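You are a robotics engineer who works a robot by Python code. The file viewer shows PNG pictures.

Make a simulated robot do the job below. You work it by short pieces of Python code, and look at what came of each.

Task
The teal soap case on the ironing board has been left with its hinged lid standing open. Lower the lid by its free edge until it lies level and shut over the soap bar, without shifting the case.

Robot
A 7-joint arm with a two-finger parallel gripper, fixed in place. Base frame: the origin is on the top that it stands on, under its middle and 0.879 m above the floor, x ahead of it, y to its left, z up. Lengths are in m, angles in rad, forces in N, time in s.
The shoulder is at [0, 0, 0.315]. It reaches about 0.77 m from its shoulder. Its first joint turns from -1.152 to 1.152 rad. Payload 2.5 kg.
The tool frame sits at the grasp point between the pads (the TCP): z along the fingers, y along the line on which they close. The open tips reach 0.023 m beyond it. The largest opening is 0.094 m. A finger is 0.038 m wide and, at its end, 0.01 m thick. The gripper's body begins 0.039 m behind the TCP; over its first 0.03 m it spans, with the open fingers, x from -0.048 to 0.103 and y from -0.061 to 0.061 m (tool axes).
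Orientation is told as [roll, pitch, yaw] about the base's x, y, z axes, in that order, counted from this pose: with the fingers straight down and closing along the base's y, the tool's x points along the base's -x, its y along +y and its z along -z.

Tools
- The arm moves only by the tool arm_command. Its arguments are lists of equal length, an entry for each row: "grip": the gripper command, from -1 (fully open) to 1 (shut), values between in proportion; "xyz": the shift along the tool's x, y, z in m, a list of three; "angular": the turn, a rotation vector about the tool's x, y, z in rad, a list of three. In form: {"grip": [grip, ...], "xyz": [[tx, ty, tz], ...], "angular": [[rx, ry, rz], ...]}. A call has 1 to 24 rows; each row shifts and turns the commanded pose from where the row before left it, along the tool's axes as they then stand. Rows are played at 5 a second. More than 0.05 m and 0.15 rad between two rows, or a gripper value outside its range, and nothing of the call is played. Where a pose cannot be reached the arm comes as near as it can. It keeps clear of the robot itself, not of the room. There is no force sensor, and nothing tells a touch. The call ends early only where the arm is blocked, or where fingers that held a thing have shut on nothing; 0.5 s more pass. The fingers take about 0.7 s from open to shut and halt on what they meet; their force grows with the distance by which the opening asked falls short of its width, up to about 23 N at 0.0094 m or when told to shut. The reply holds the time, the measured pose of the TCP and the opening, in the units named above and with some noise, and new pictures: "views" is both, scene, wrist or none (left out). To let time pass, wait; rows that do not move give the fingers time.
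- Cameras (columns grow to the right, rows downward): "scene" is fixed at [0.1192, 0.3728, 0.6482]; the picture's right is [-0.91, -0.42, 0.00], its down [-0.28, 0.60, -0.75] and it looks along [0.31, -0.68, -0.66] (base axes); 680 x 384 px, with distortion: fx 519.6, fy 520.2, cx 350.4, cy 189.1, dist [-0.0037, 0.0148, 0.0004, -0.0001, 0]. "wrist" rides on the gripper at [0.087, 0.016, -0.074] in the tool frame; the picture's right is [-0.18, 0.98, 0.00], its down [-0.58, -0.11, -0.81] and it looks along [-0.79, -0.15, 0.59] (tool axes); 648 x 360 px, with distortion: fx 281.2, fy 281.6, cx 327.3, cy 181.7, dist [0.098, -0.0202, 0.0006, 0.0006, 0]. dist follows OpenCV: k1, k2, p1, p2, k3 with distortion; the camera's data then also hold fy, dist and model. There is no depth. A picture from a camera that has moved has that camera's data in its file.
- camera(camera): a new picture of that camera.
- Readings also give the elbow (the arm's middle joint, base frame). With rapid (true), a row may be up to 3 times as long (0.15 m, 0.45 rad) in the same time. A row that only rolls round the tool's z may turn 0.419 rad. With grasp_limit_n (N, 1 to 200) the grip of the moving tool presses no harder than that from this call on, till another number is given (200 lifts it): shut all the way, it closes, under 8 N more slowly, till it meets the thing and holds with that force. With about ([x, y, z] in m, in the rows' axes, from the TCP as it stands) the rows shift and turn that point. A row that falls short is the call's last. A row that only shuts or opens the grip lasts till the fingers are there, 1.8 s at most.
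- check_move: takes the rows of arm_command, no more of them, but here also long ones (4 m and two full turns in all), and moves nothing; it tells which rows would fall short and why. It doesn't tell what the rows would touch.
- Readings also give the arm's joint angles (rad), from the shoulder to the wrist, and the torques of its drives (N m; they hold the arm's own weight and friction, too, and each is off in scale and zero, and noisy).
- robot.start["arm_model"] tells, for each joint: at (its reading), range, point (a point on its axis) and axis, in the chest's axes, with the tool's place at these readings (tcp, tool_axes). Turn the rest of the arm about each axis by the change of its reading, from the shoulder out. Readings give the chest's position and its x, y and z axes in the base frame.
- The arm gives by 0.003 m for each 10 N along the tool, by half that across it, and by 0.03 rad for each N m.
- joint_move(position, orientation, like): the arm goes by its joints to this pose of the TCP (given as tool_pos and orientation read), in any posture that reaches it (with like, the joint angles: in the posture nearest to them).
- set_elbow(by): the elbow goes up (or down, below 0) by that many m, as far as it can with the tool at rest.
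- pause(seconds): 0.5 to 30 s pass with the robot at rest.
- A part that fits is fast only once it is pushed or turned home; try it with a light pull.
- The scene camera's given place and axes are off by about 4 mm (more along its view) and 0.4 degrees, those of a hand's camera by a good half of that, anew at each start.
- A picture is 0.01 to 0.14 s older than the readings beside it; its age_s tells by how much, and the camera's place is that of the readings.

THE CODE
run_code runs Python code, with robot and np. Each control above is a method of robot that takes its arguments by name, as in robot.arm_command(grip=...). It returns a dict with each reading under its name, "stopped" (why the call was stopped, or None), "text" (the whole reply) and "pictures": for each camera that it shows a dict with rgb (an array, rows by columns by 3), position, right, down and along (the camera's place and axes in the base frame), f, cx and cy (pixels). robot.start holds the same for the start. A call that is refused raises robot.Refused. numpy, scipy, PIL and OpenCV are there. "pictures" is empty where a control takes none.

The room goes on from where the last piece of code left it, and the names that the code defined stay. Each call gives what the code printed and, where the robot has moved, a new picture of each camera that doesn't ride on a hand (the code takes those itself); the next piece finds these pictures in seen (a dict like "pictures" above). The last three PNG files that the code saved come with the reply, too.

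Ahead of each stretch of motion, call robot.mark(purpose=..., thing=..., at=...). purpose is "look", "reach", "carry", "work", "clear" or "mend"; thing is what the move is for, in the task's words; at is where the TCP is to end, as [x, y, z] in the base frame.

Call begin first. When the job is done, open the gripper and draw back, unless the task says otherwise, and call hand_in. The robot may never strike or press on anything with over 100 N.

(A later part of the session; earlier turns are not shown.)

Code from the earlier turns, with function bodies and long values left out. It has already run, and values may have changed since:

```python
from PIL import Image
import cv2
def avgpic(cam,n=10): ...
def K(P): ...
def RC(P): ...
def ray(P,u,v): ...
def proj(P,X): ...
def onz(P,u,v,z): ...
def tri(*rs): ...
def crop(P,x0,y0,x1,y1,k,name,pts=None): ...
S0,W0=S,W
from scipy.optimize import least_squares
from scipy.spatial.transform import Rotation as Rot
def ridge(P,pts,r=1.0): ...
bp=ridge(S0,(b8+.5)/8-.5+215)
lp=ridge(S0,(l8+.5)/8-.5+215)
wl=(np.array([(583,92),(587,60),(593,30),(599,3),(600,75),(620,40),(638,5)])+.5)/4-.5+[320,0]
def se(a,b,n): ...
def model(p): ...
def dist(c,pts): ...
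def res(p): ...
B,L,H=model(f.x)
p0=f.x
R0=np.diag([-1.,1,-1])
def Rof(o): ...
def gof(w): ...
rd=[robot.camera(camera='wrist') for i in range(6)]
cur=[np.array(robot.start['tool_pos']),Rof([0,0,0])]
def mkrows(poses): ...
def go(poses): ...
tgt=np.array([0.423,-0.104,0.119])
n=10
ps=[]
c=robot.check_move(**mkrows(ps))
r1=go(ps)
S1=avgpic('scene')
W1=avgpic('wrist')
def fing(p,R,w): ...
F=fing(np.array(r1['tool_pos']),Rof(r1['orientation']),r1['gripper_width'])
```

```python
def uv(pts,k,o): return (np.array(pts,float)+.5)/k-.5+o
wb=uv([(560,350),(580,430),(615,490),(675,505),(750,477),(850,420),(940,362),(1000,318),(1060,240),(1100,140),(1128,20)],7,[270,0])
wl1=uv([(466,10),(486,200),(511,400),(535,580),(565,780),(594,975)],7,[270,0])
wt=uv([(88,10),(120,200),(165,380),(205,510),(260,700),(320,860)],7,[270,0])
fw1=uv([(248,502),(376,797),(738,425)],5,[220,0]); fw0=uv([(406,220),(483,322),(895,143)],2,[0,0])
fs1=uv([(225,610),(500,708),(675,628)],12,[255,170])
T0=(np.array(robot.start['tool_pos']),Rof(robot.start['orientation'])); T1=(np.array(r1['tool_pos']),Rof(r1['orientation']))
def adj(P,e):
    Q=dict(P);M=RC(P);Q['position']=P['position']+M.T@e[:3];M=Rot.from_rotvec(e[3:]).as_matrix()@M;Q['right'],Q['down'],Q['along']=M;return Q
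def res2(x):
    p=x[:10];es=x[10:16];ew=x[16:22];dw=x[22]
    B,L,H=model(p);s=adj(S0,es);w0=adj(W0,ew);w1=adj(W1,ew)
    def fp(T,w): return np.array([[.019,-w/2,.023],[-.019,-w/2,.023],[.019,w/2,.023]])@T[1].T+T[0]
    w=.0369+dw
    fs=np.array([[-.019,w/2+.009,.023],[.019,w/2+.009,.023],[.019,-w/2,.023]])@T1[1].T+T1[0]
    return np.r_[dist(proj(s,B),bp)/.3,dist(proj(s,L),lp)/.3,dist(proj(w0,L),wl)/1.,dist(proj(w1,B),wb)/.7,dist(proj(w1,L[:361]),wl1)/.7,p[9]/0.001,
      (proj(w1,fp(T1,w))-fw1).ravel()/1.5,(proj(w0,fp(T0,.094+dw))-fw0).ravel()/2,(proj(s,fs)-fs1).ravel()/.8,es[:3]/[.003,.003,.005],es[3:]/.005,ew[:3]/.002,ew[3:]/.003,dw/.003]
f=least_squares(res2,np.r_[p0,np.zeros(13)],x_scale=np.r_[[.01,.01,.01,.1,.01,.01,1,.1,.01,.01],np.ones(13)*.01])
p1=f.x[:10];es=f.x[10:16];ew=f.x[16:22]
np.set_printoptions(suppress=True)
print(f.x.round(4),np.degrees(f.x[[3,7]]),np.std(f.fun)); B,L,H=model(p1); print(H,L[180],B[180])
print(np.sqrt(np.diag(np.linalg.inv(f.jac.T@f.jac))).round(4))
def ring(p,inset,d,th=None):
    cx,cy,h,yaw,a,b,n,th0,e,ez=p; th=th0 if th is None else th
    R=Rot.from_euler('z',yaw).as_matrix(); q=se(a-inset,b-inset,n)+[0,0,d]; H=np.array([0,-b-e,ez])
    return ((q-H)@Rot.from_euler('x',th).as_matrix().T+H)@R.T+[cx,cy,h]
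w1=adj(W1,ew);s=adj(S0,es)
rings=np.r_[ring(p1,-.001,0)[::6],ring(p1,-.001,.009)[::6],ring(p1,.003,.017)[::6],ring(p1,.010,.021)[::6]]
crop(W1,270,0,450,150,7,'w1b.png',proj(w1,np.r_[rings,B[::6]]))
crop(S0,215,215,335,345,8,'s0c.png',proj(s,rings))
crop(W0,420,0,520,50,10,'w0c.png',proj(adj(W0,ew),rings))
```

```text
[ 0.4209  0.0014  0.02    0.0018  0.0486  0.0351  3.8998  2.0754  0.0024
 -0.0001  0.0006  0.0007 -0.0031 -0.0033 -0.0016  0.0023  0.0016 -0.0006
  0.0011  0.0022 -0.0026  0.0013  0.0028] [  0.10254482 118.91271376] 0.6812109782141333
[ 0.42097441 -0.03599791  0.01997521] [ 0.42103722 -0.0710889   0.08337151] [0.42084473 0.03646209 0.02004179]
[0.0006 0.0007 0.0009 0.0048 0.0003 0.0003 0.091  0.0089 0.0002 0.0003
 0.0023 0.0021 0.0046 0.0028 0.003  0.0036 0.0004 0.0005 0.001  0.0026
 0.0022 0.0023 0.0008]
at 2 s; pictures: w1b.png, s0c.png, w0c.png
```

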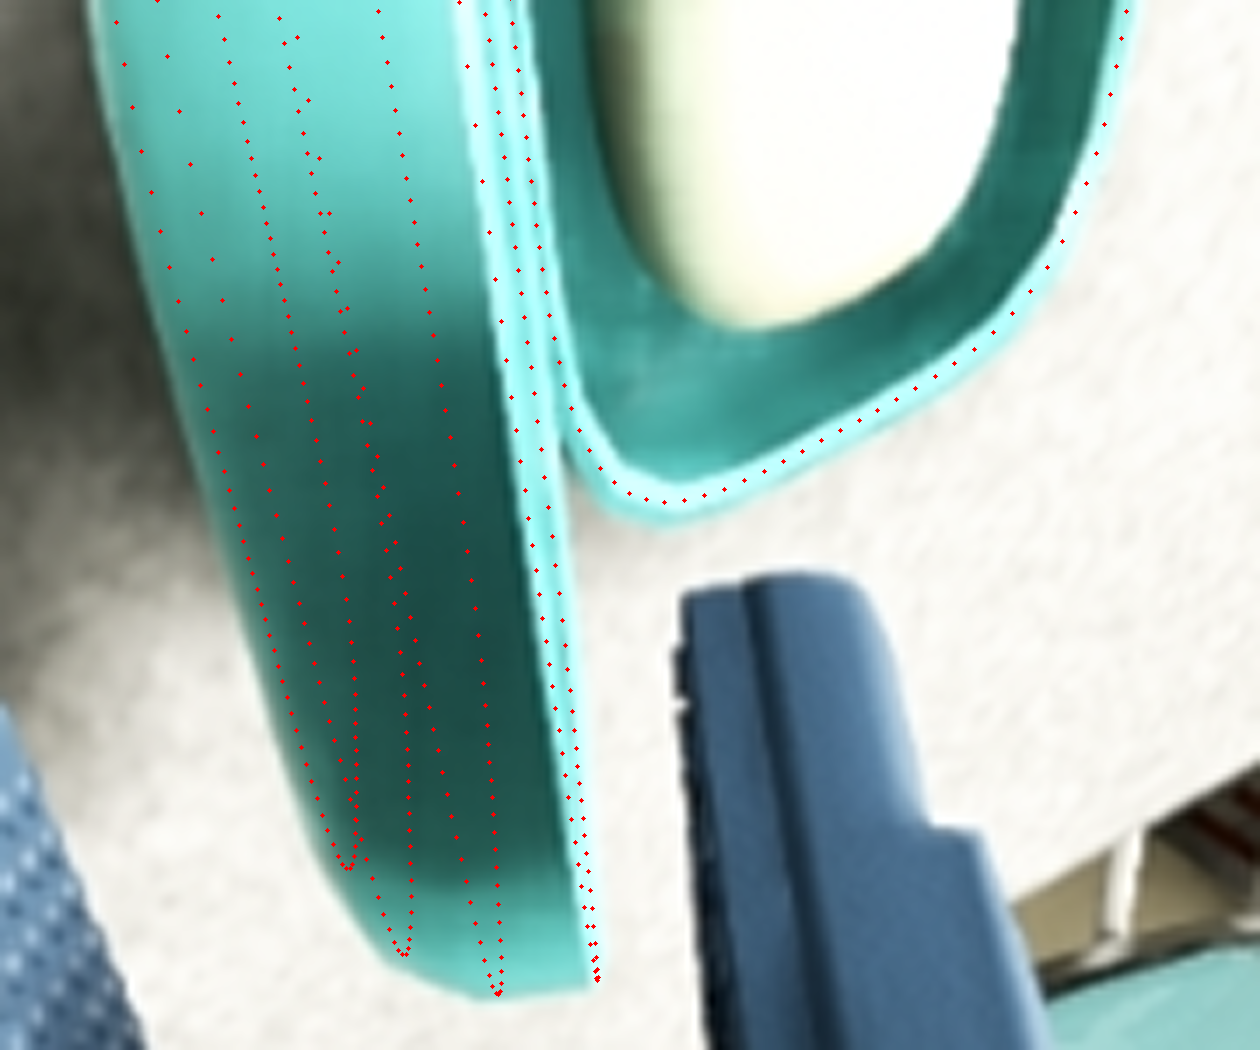

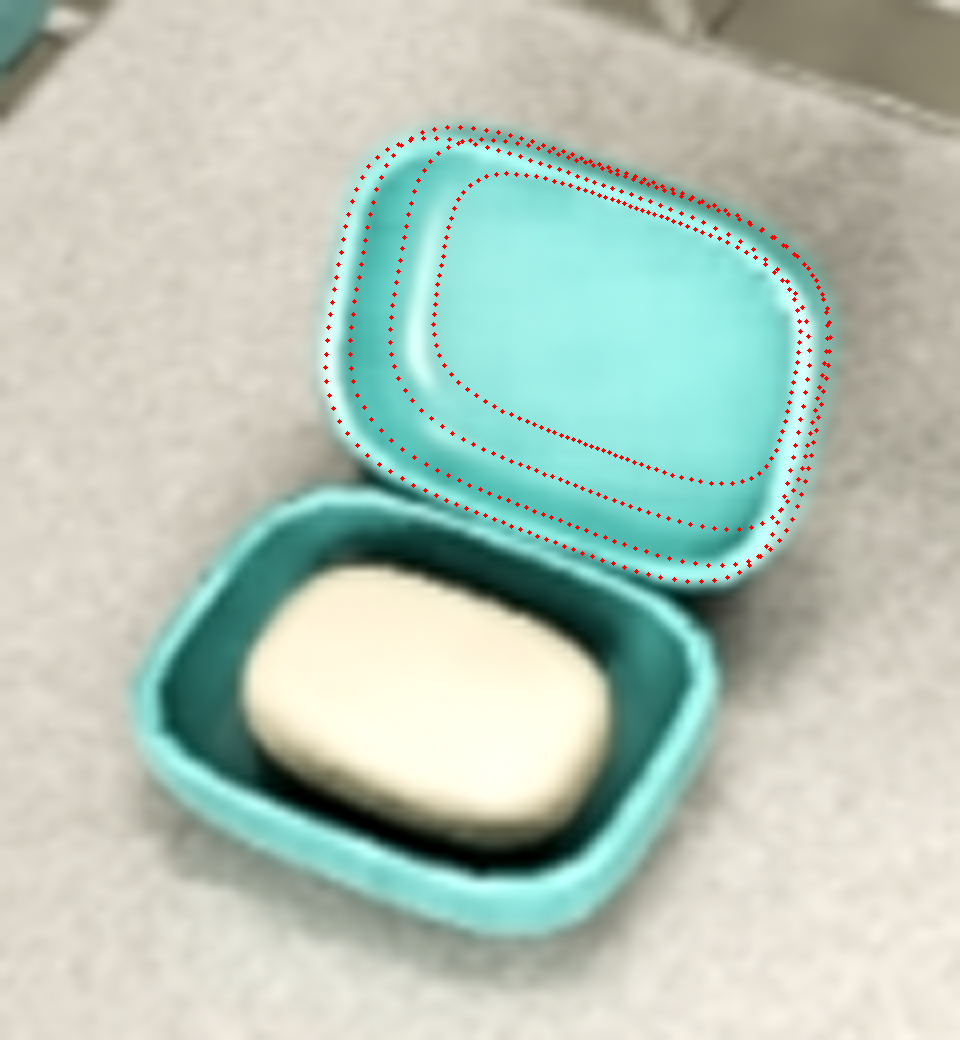

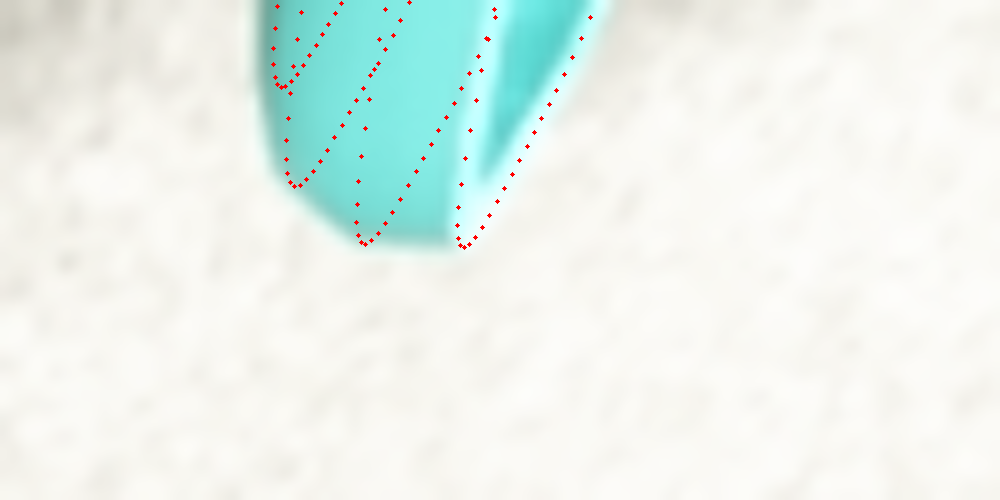

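```python
Hy,Hz,X0=-0.036,0.020,0.421
RC_,DC=0.058,0.0225; WO=0.032
def lid2(r,d,th):
    t=np.radians(th); return np.array([X0,Hy+r*np.cos(t)-d*np.sin(t),Hz+r*np.sin(t)+d*np.cos(t)])
def pose(th,phi,r=RC_,d=DC,w=WO):
    R=Rof([np.radians(phi-90),0,0])
    return (lid2(r,d,th)-R@np.array([0,-(w+.002)/2,.023]),R,w)
e=pose(119,120,d=DC+.0055); print(e[0])
ps=[(cur[0]+(e[0]-cur[0])*s,e[1],WO) for s in (.2,.5,.8,1)]
robot.mark(purpose='reach',thing="free edge of the soap case's lid",at=e[0].tolist())
r2=go(ps)
def look(th):
    global Sx,Wx
    Sx=avgpic('scene');Wx=avgpic('wrist')
    rg=np.r_[ring(p1,-.001,0,np.radians(th))[::10],ring(p1,.010,.0225,np.radians(th))[::10],B[::10]]
    crop(Wx,180,0,500,240,4,'w.png',proj(adj(Wx,ew),rg))
    crop(Sx,205,190,345,345,6,'s.png',proj(adj(Sx,es),rg))
look(119)
```

```text
[ 0.421      -0.08538588  0.08557186]
t: 3.7
tool_pos: [0.4202, -0.0846, 0.0836]
orientation: [0.524, -0.001, 0.004]
gripper_width: 0.0323
joint angles: [0.553, 0.976, 0.234, 1.583, 0.384, 0.848, -0.695]
joint torques: [-0.14, -11.22, 1.95, -2.34, 0.35, 0.26, 0.0]
elbow: [0.2272, -0.1353, 0.4595]
joints allow a turn about the tool's z of: [4.189, -3.142]
chest position: [-0.0001, -0.0007, 0.315]
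chest axes: [[1.0, 0.0, 0.0], [0.0, 1.0, 0.0], [0.0, 0.0, 1.0]] 
stopped None cmd [ 0.421  -0.0854  0.0856] [0.524 0.    0.   ]
at 4 s; pictures: scene, w.png, s.png
```

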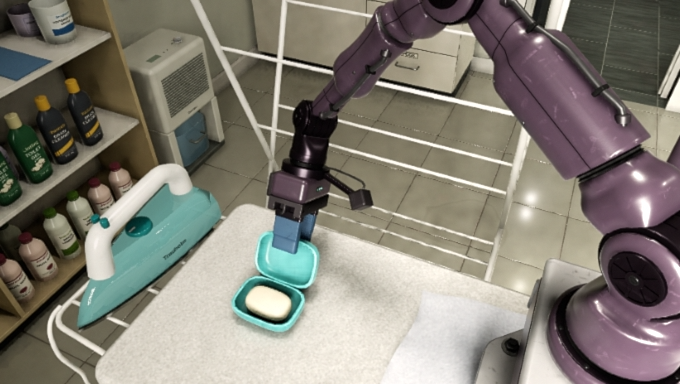

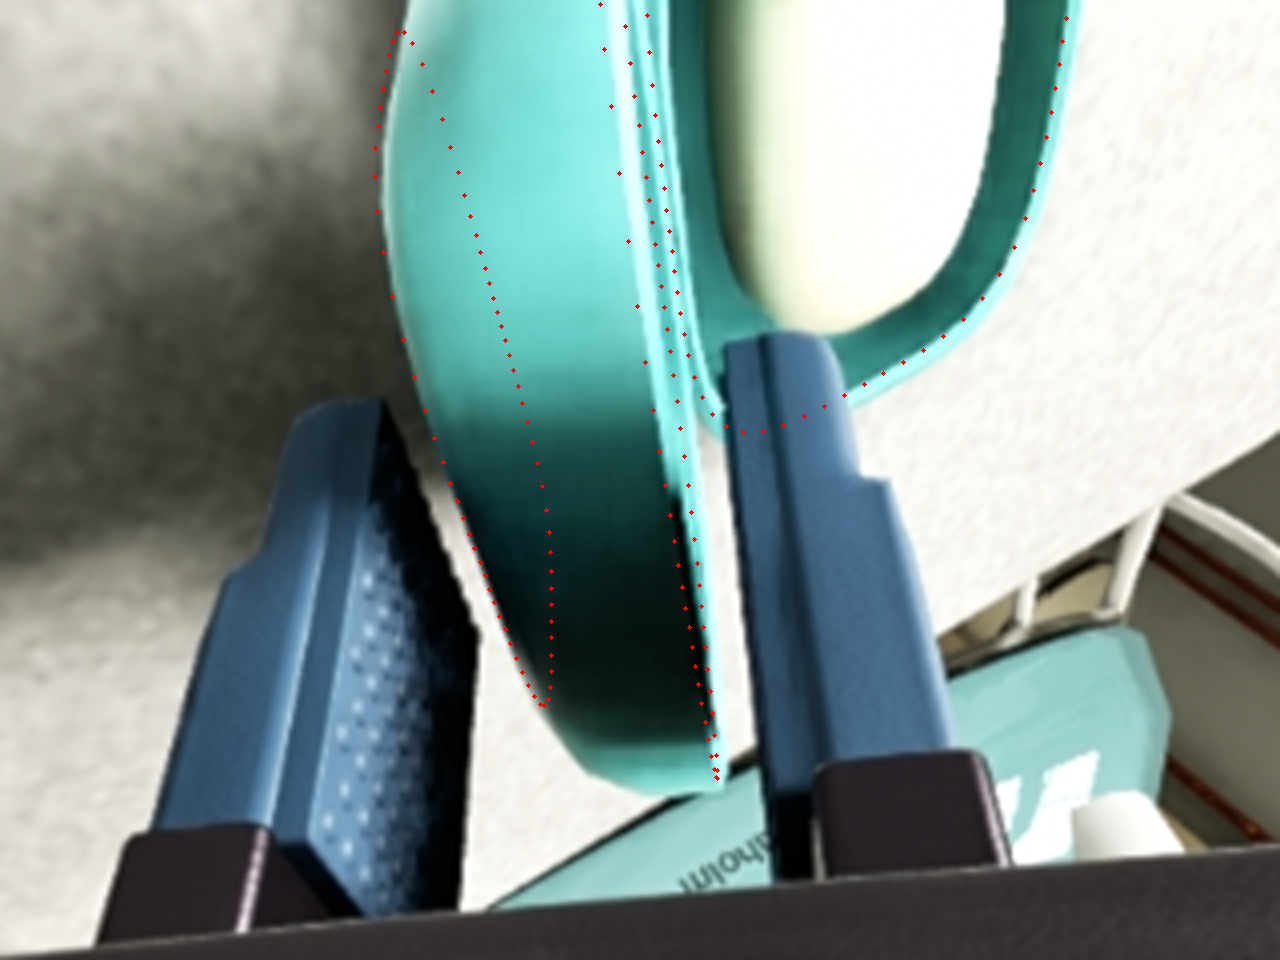

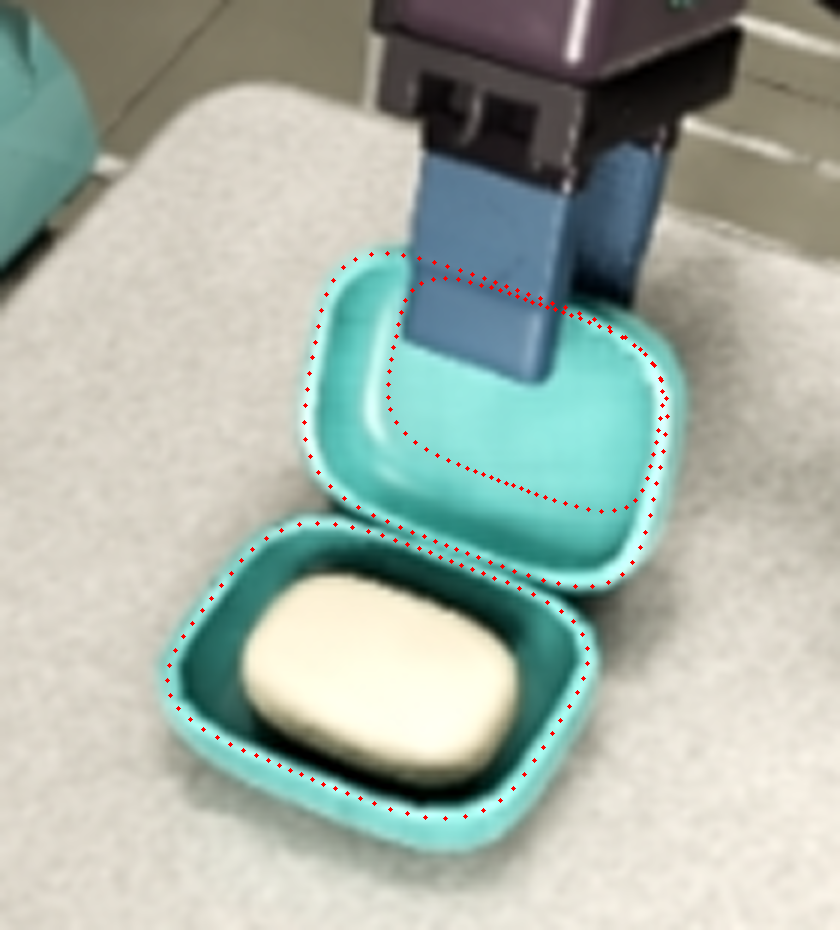

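```python
camT=T0[1].T@(W0['position']-T0[0]); camR=RC(W0)@T0[1]
def tcp(P):
    R=RC(P).T@camR; return P['position']-R@camT,R
for P in (W0,W1,Wx):
    p,R=tcp(P); print(p.round(4),Rot.from_matrix(R@R0).as_euler('xyz').round(4))
def phi_of(th): return float(np.interp(th,[0,25,55,90,124],[58,62,75,97,120]))
ths=[122,118,112,105,98,91,84,77,70,63,58,55,50,42,34,26,18,12,7,3,0]
print(robot.check_move(**mkrows([pose(t,phi_of(t)) for t in ths]))['text'])
```

```text
[ 0.391  -0.1904  0.2958] [0.001 0.    0.   ]
[ 0.4233 -0.1046  0.1186] [ 0.5246 -0.0004  0.0032]
[ 0.4206 -0.085   0.0849] [0.5266 0.     0.0044]
every row is in reach
at 4 s; pictures: scene
```

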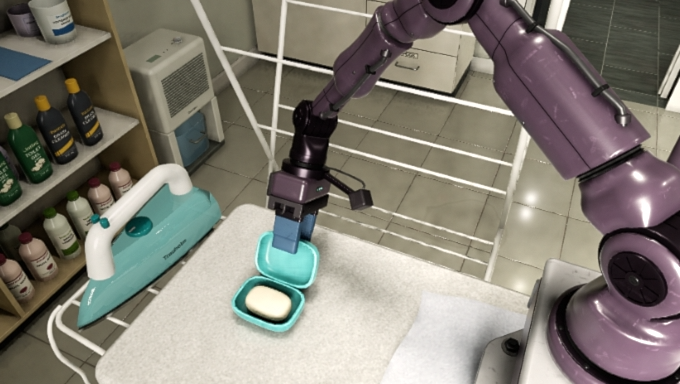

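```python
ps=[pose(t,phi_of(t)) for t in [122,119,115,110,104,97,90,83,76,69,62,57,54]]
robot.mark(purpose='work',thing="lid of the soap case",at=ps[-1][0].tolist())
r3=go(ps); look(54); print(tcp(Wx)[0])
```

```text
t: 6.8
tool_pos: [0.42, 0.0024, 0.0963]
orientation: [-0.268, -0.002, 0.0]
gripper_width: 0.0323
joint angles: [-0.377, 0.855, -0.344, 1.751, -0.017, 0.602, 0.157]
joint torques: [-0.06, -10.38, -0.88, -2.29, -0.17, 0.02, -0.02]
elbow: [0.2294, 0.0821, 0.4912]
joints allow a turn about the tool's z of: [3.665, -3.84]
chest position: [-0.0001, -0.0007, 0.315]
chest axes: [[1.0, 0.0, 0.0], [0.0, 1.0, 0.0], [0.0, 0.0, 1.0]] 
stopped None cmd [0.421  0.0024 0.0978] [-0.269  0.     0.   ]
[0.42020507 0.0021769  0.09696362]
at 7 s; pictures: scene, w.png, s.png
```

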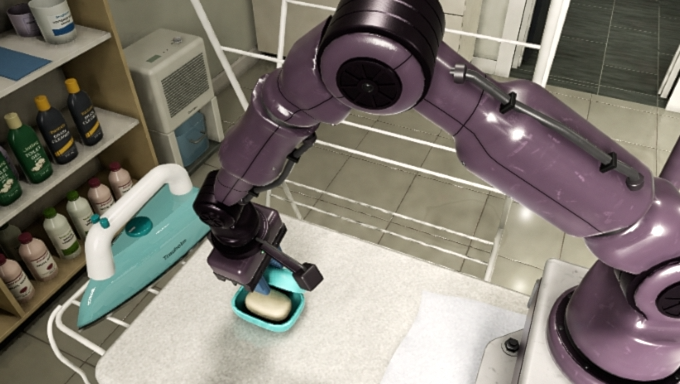

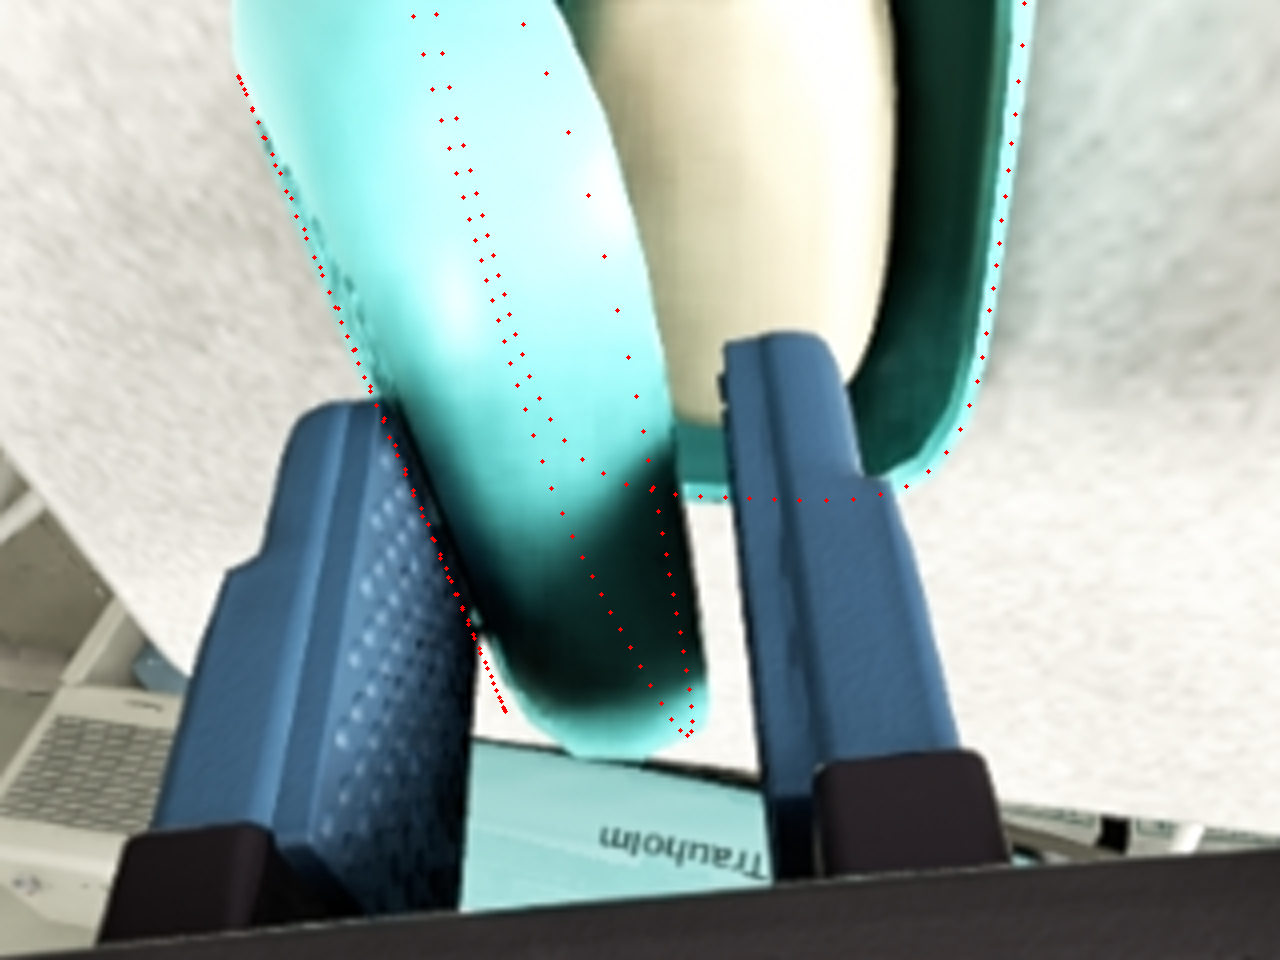

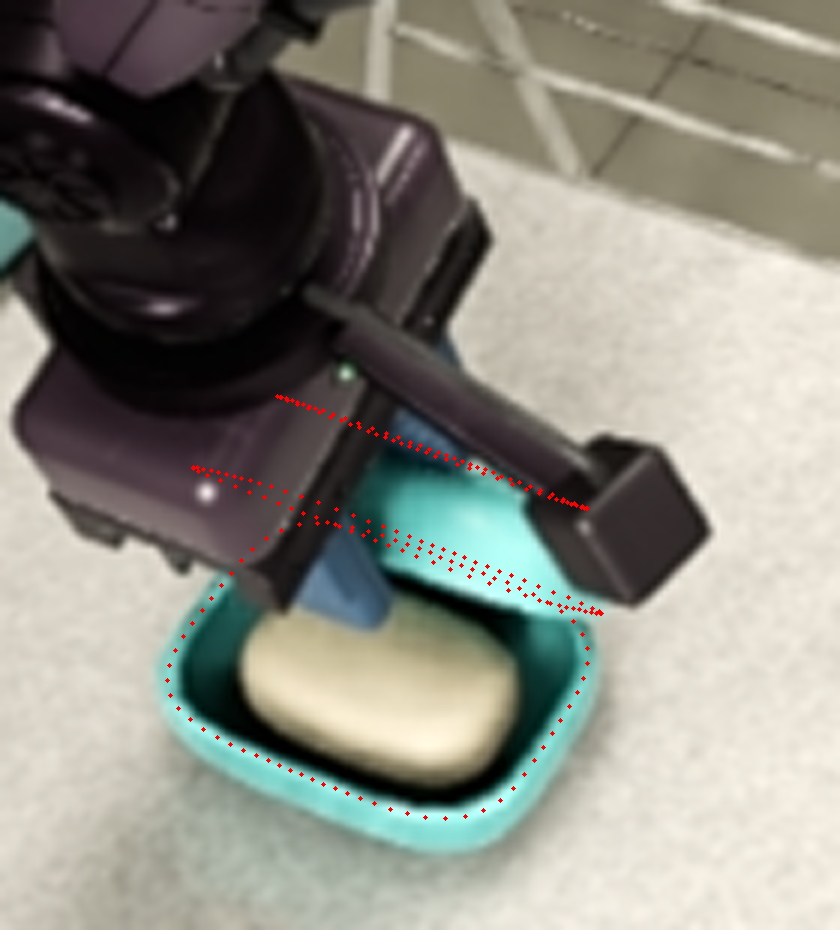

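```python
def phi2(th): return float(np.interp(th,[0,20,54],[66,67,phi_of(54)]))
ps=[pose(t,phi2(t)) for t in [51,46,39,32,25,19,13,9,6,4,3]]
robot.mark(purpose='work',thing="lid of the soap case",at=ps[-1][0].tolist())
r4=go(ps); look(0); print(tcp(Wx)[0])
crop(Wx,180,0,500,240,4,'wraw.png')
```

```text
t: 9.3
tool_pos: [0.4201, 0.0455, 0.0589]
orientation: [-0.415, -0.004, -0.003]
gripper_width: 0.0323
joint angles: [-0.583, 1.026, -0.426, 1.655, -0.052, 0.641, 0.374]
joint torques: [0.39, -10.79, -1.84, -1.96, -0.28, 0.17, 0.04]
elbow: [0.2297, 0.139, 0.4469]
joints allow a turn about the tool's z of: [3.316, -4.014]
chest position: [-0.0001, -0.0007, 0.315]
chest axes: [[1.0, 0.0, 0.0], [0.0, 1.0, 0.0], [0.0, 0.0, 1.0]] 
stopped None cmd [0.421  0.0456 0.0597] [-0.416  0.     0.   ]
[0.42132378 0.0462551  0.05883355]
at 9 s; pictures: scene, w.png, s.png, wraw.png
```

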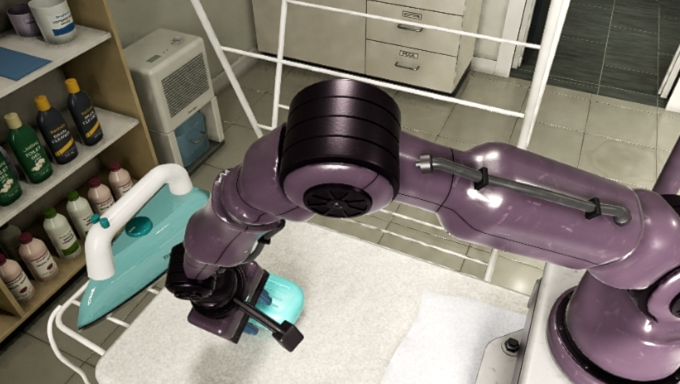

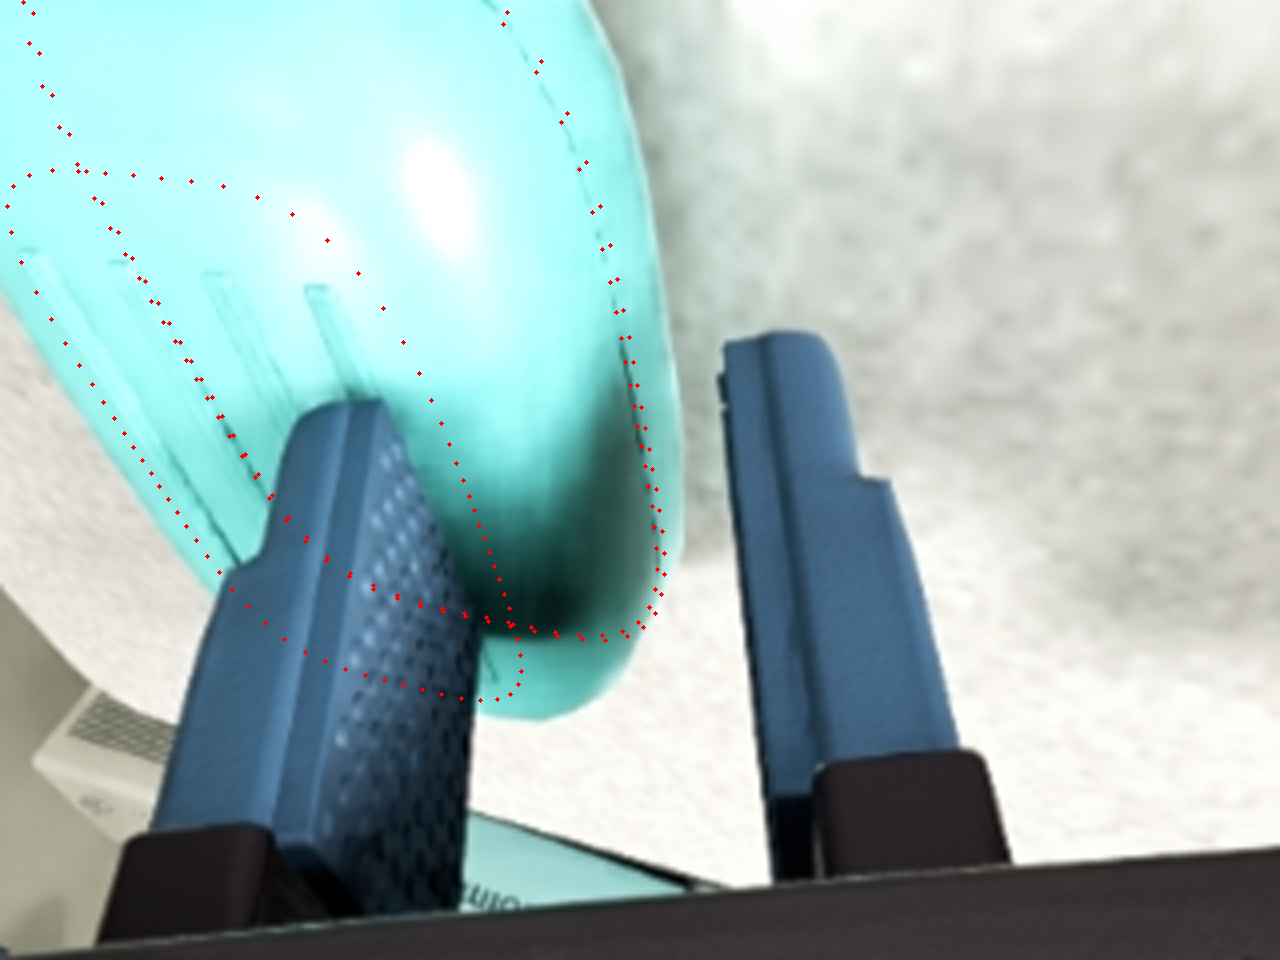

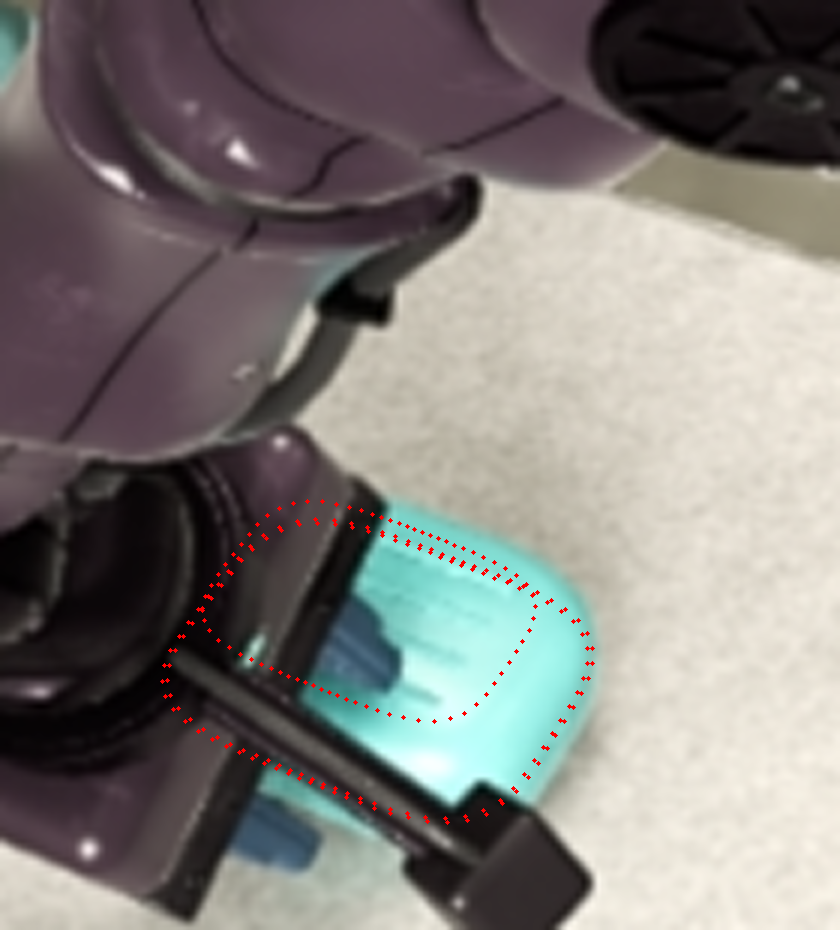

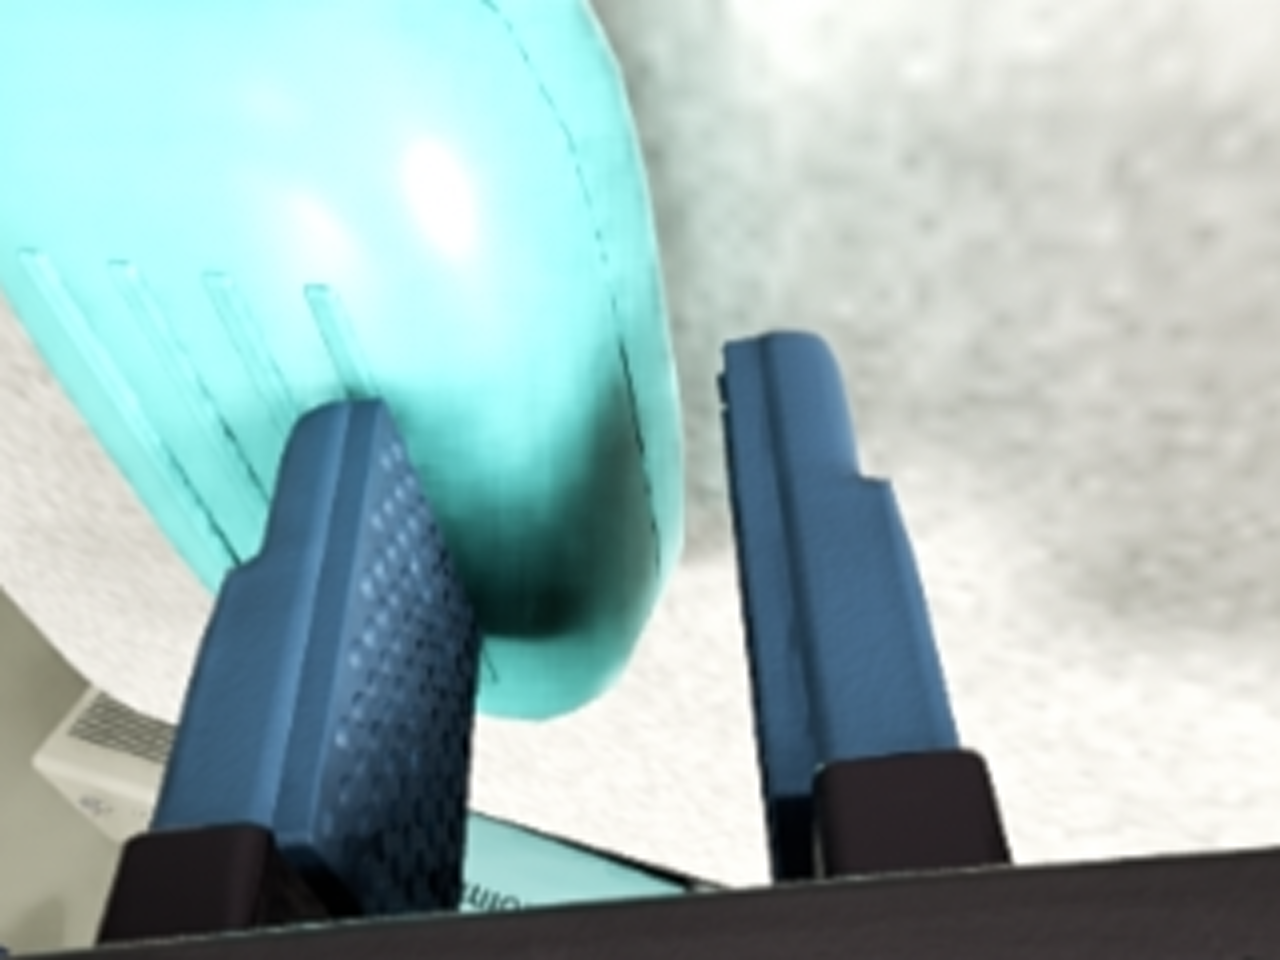

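```python
e=(cur[0]+[0,0,-.0012],cur[1],WO)
robot.mark(purpose='work',thing="lid of the soap case",at=e[0].tolist())
r5=go([e]); Wx=avgpic('wrist'); print(tcp(Wx)[0])
crop(Wx,180,0,500,240,4,'wraw.png')
```

```text
t: 9.7
tool_pos: [0.4201, 0.0455, 0.0587]
orientation: [-0.415, -0.004, -0.003]
gripper_width: 0.0327
joint angles: [-0.583, 1.028, -0.426, 1.655, -0.052, 0.642, 0.374]
joint torques: [-0.69, -9.4, -1.44, -1.83, -0.25, 0.14, 0.04]
elbow: [0.2297, 0.139, 0.4469]
joints allow a turn about the tool's z of: [3.316, -4.014]
chest position: [-0.0001, -0.0007, 0.315]
chest axes: [[1.0, 0.0, 0.0], [0.0, 1.0, 0.0], [0.0, 0.0, 1.0]] 
stopped None cmd [0.421  0.0456 0.0585] [-0.416  0.     0.   ]
[0.42130049 0.04631007 0.05863236]
at 10 s; pictures: scene, wraw.png
```

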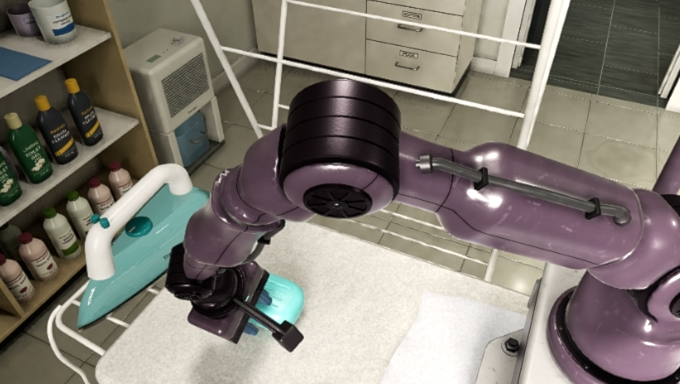

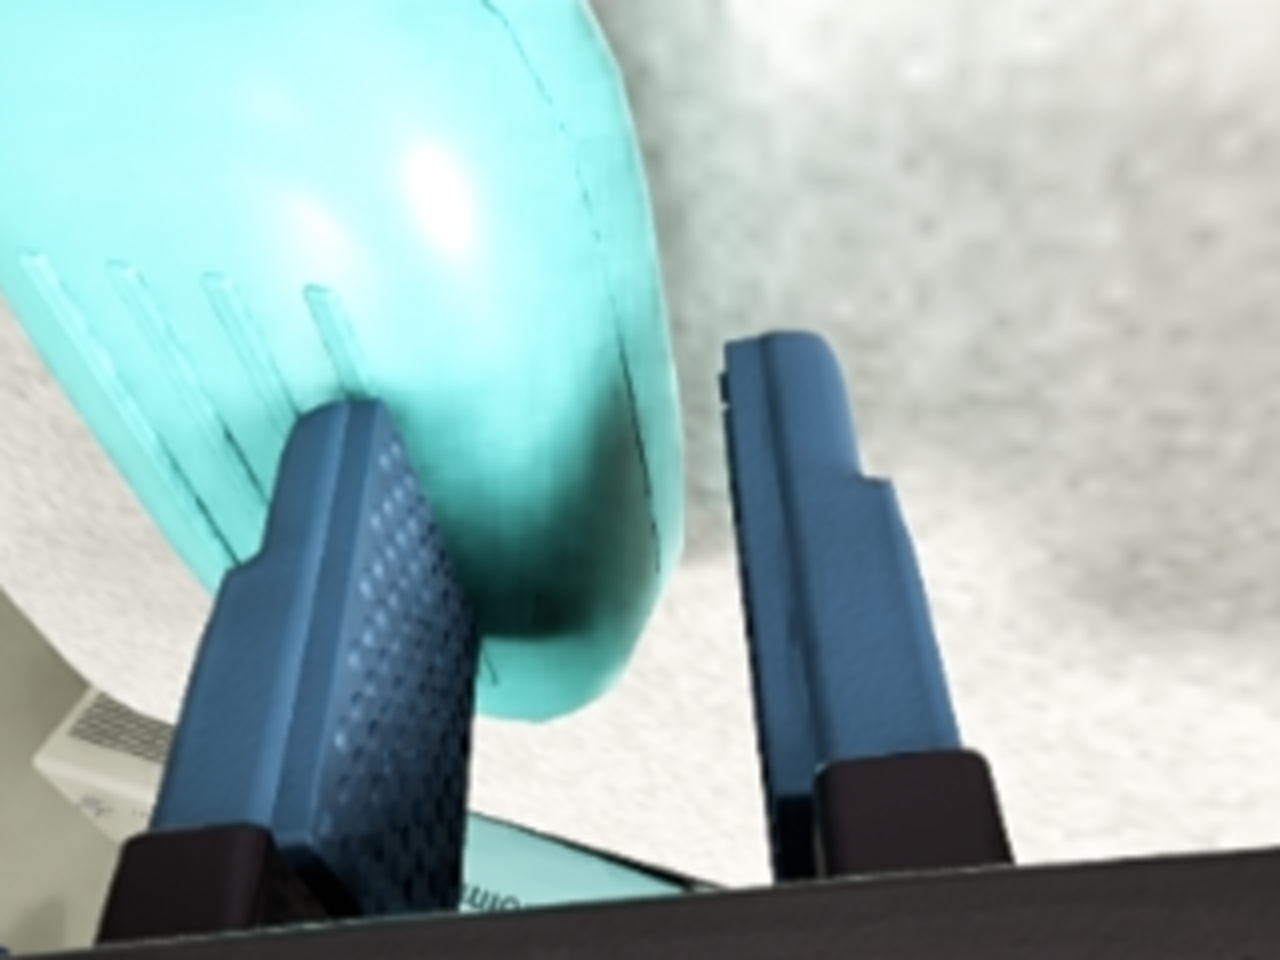

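```python
a=cur[0].copy(); b=np.array([0.415,0.01,0.18]); ro=-0.416
ps=[]
for sz,sl,w in [(.04,0,WO),(.14,0,WO),(.3,.12,.045),(.5,.35,.062),(.7,.6,.08),(.86,.82,.094),(.96,.95,.094),(1,1,.094)]:
    ps.append((a+(b-a)*[sl,sl,sz],Rof([ro*(1-sl),0,0]),w))
robot.mark(purpose='clear',thing="soap case",at=b.tolist())
r6=go(ps)
Sx=avgpic('scene');Wx=avgpic('wrist')
crop(Sx,215,255,325,345,8,'s.png',proj(adj(Sx,es),ring(p1,-.001,0,0)[::12]))
im=np.concatenate([cv2.resize(P['rgb'][255:345,220:320],None,fx=7,fy=7,interpolation=cv2.INTER_CUBIC) for P in (S0,Sx)],1);Image.fromarray(im).save('cmp.png')
crop(Wx,0,0,648,360,2,'w.png')
```

```text
t: 11.6
tool_pos: [0.4138, 0.011, 0.1795]
orientation: [0.001, 0.004, 0.002]
gripper_width: 0.0936
joint angles: [-0.168, 0.595, -0.183, 1.798, 0.15, 0.766, -0.096]
joint torques: [0.02, -9.41, -0.07, -3.05, -0.01, -0.07, -0.02]
elbow: [0.187, 0.0287, 0.5502]
joints allow a turn about the tool's z of: [3.84, -3.84]
chest position: [-0.0001, -0.0007, 0.315]
chest axes: [[1.0, 0.0, 0.0], [0.0, 1.0, 0.0], [0.0, 0.0, 1.0]] 
stopped None cmd [0.415 0.01  0.18 ] [0. 0. 0.]
at 12 s; pictures: scene, s.png, cmp.png, w.png
```

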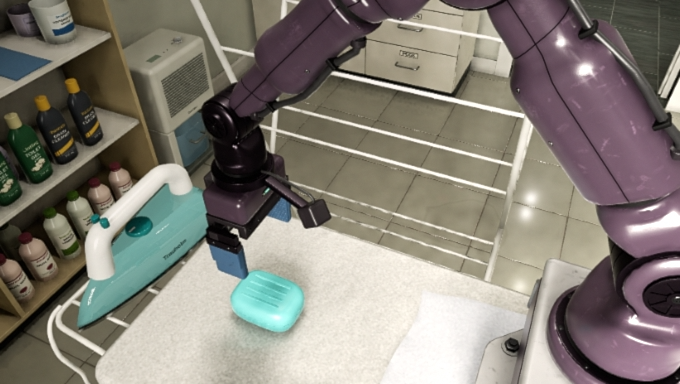

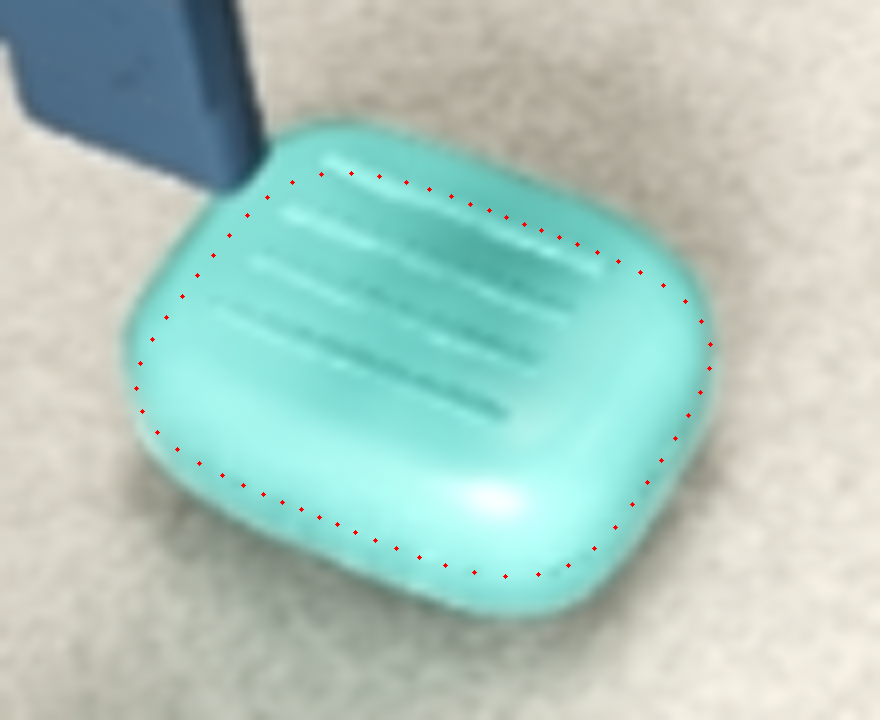

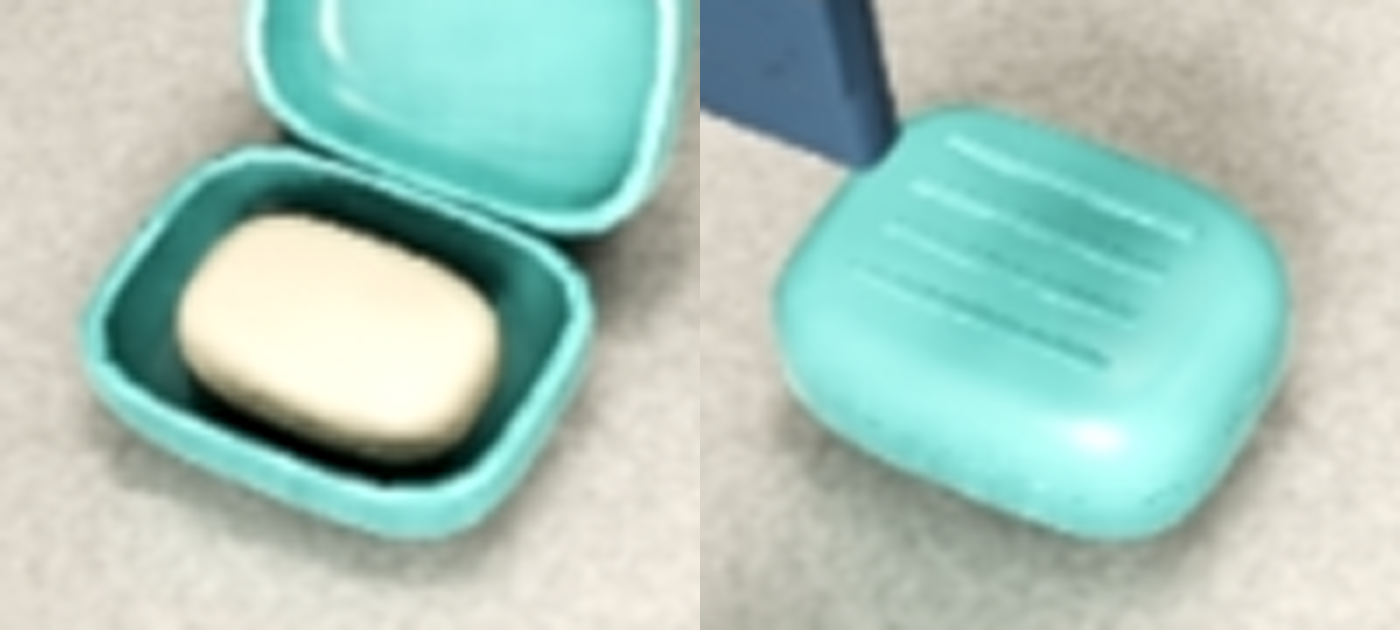

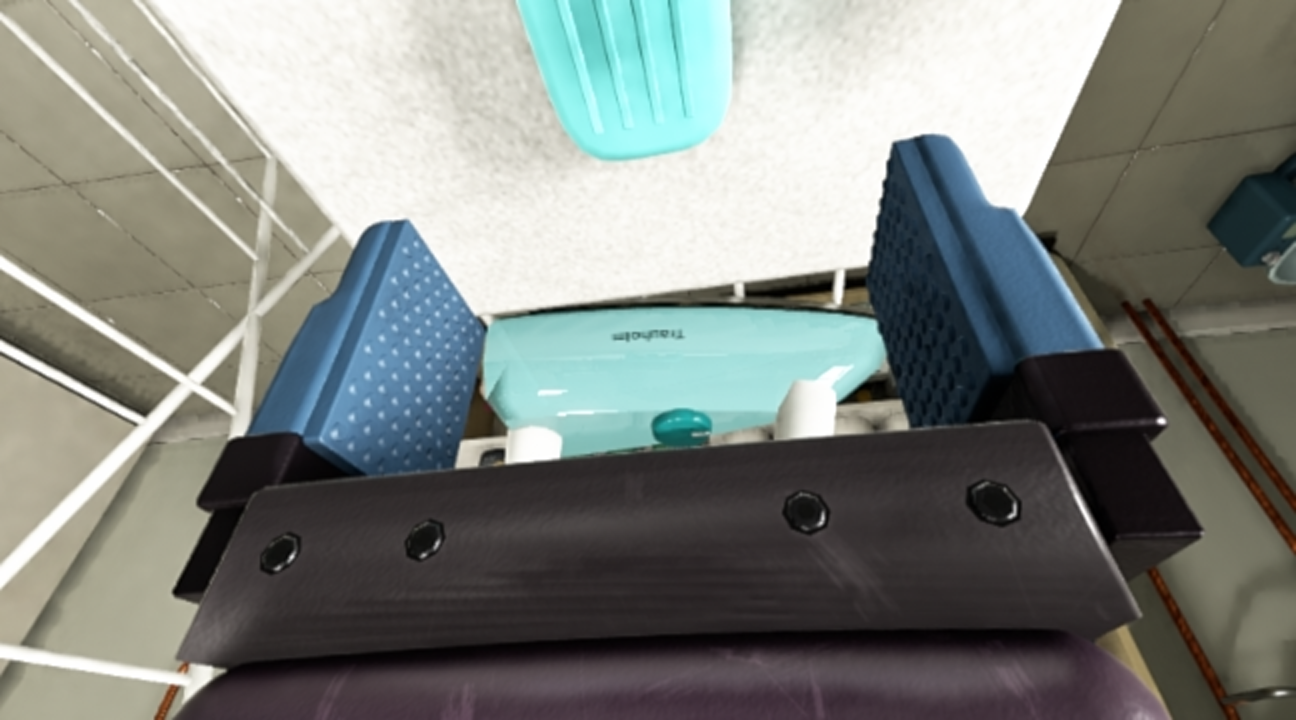

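Request:
hand_in()

```text
Handed in.
```

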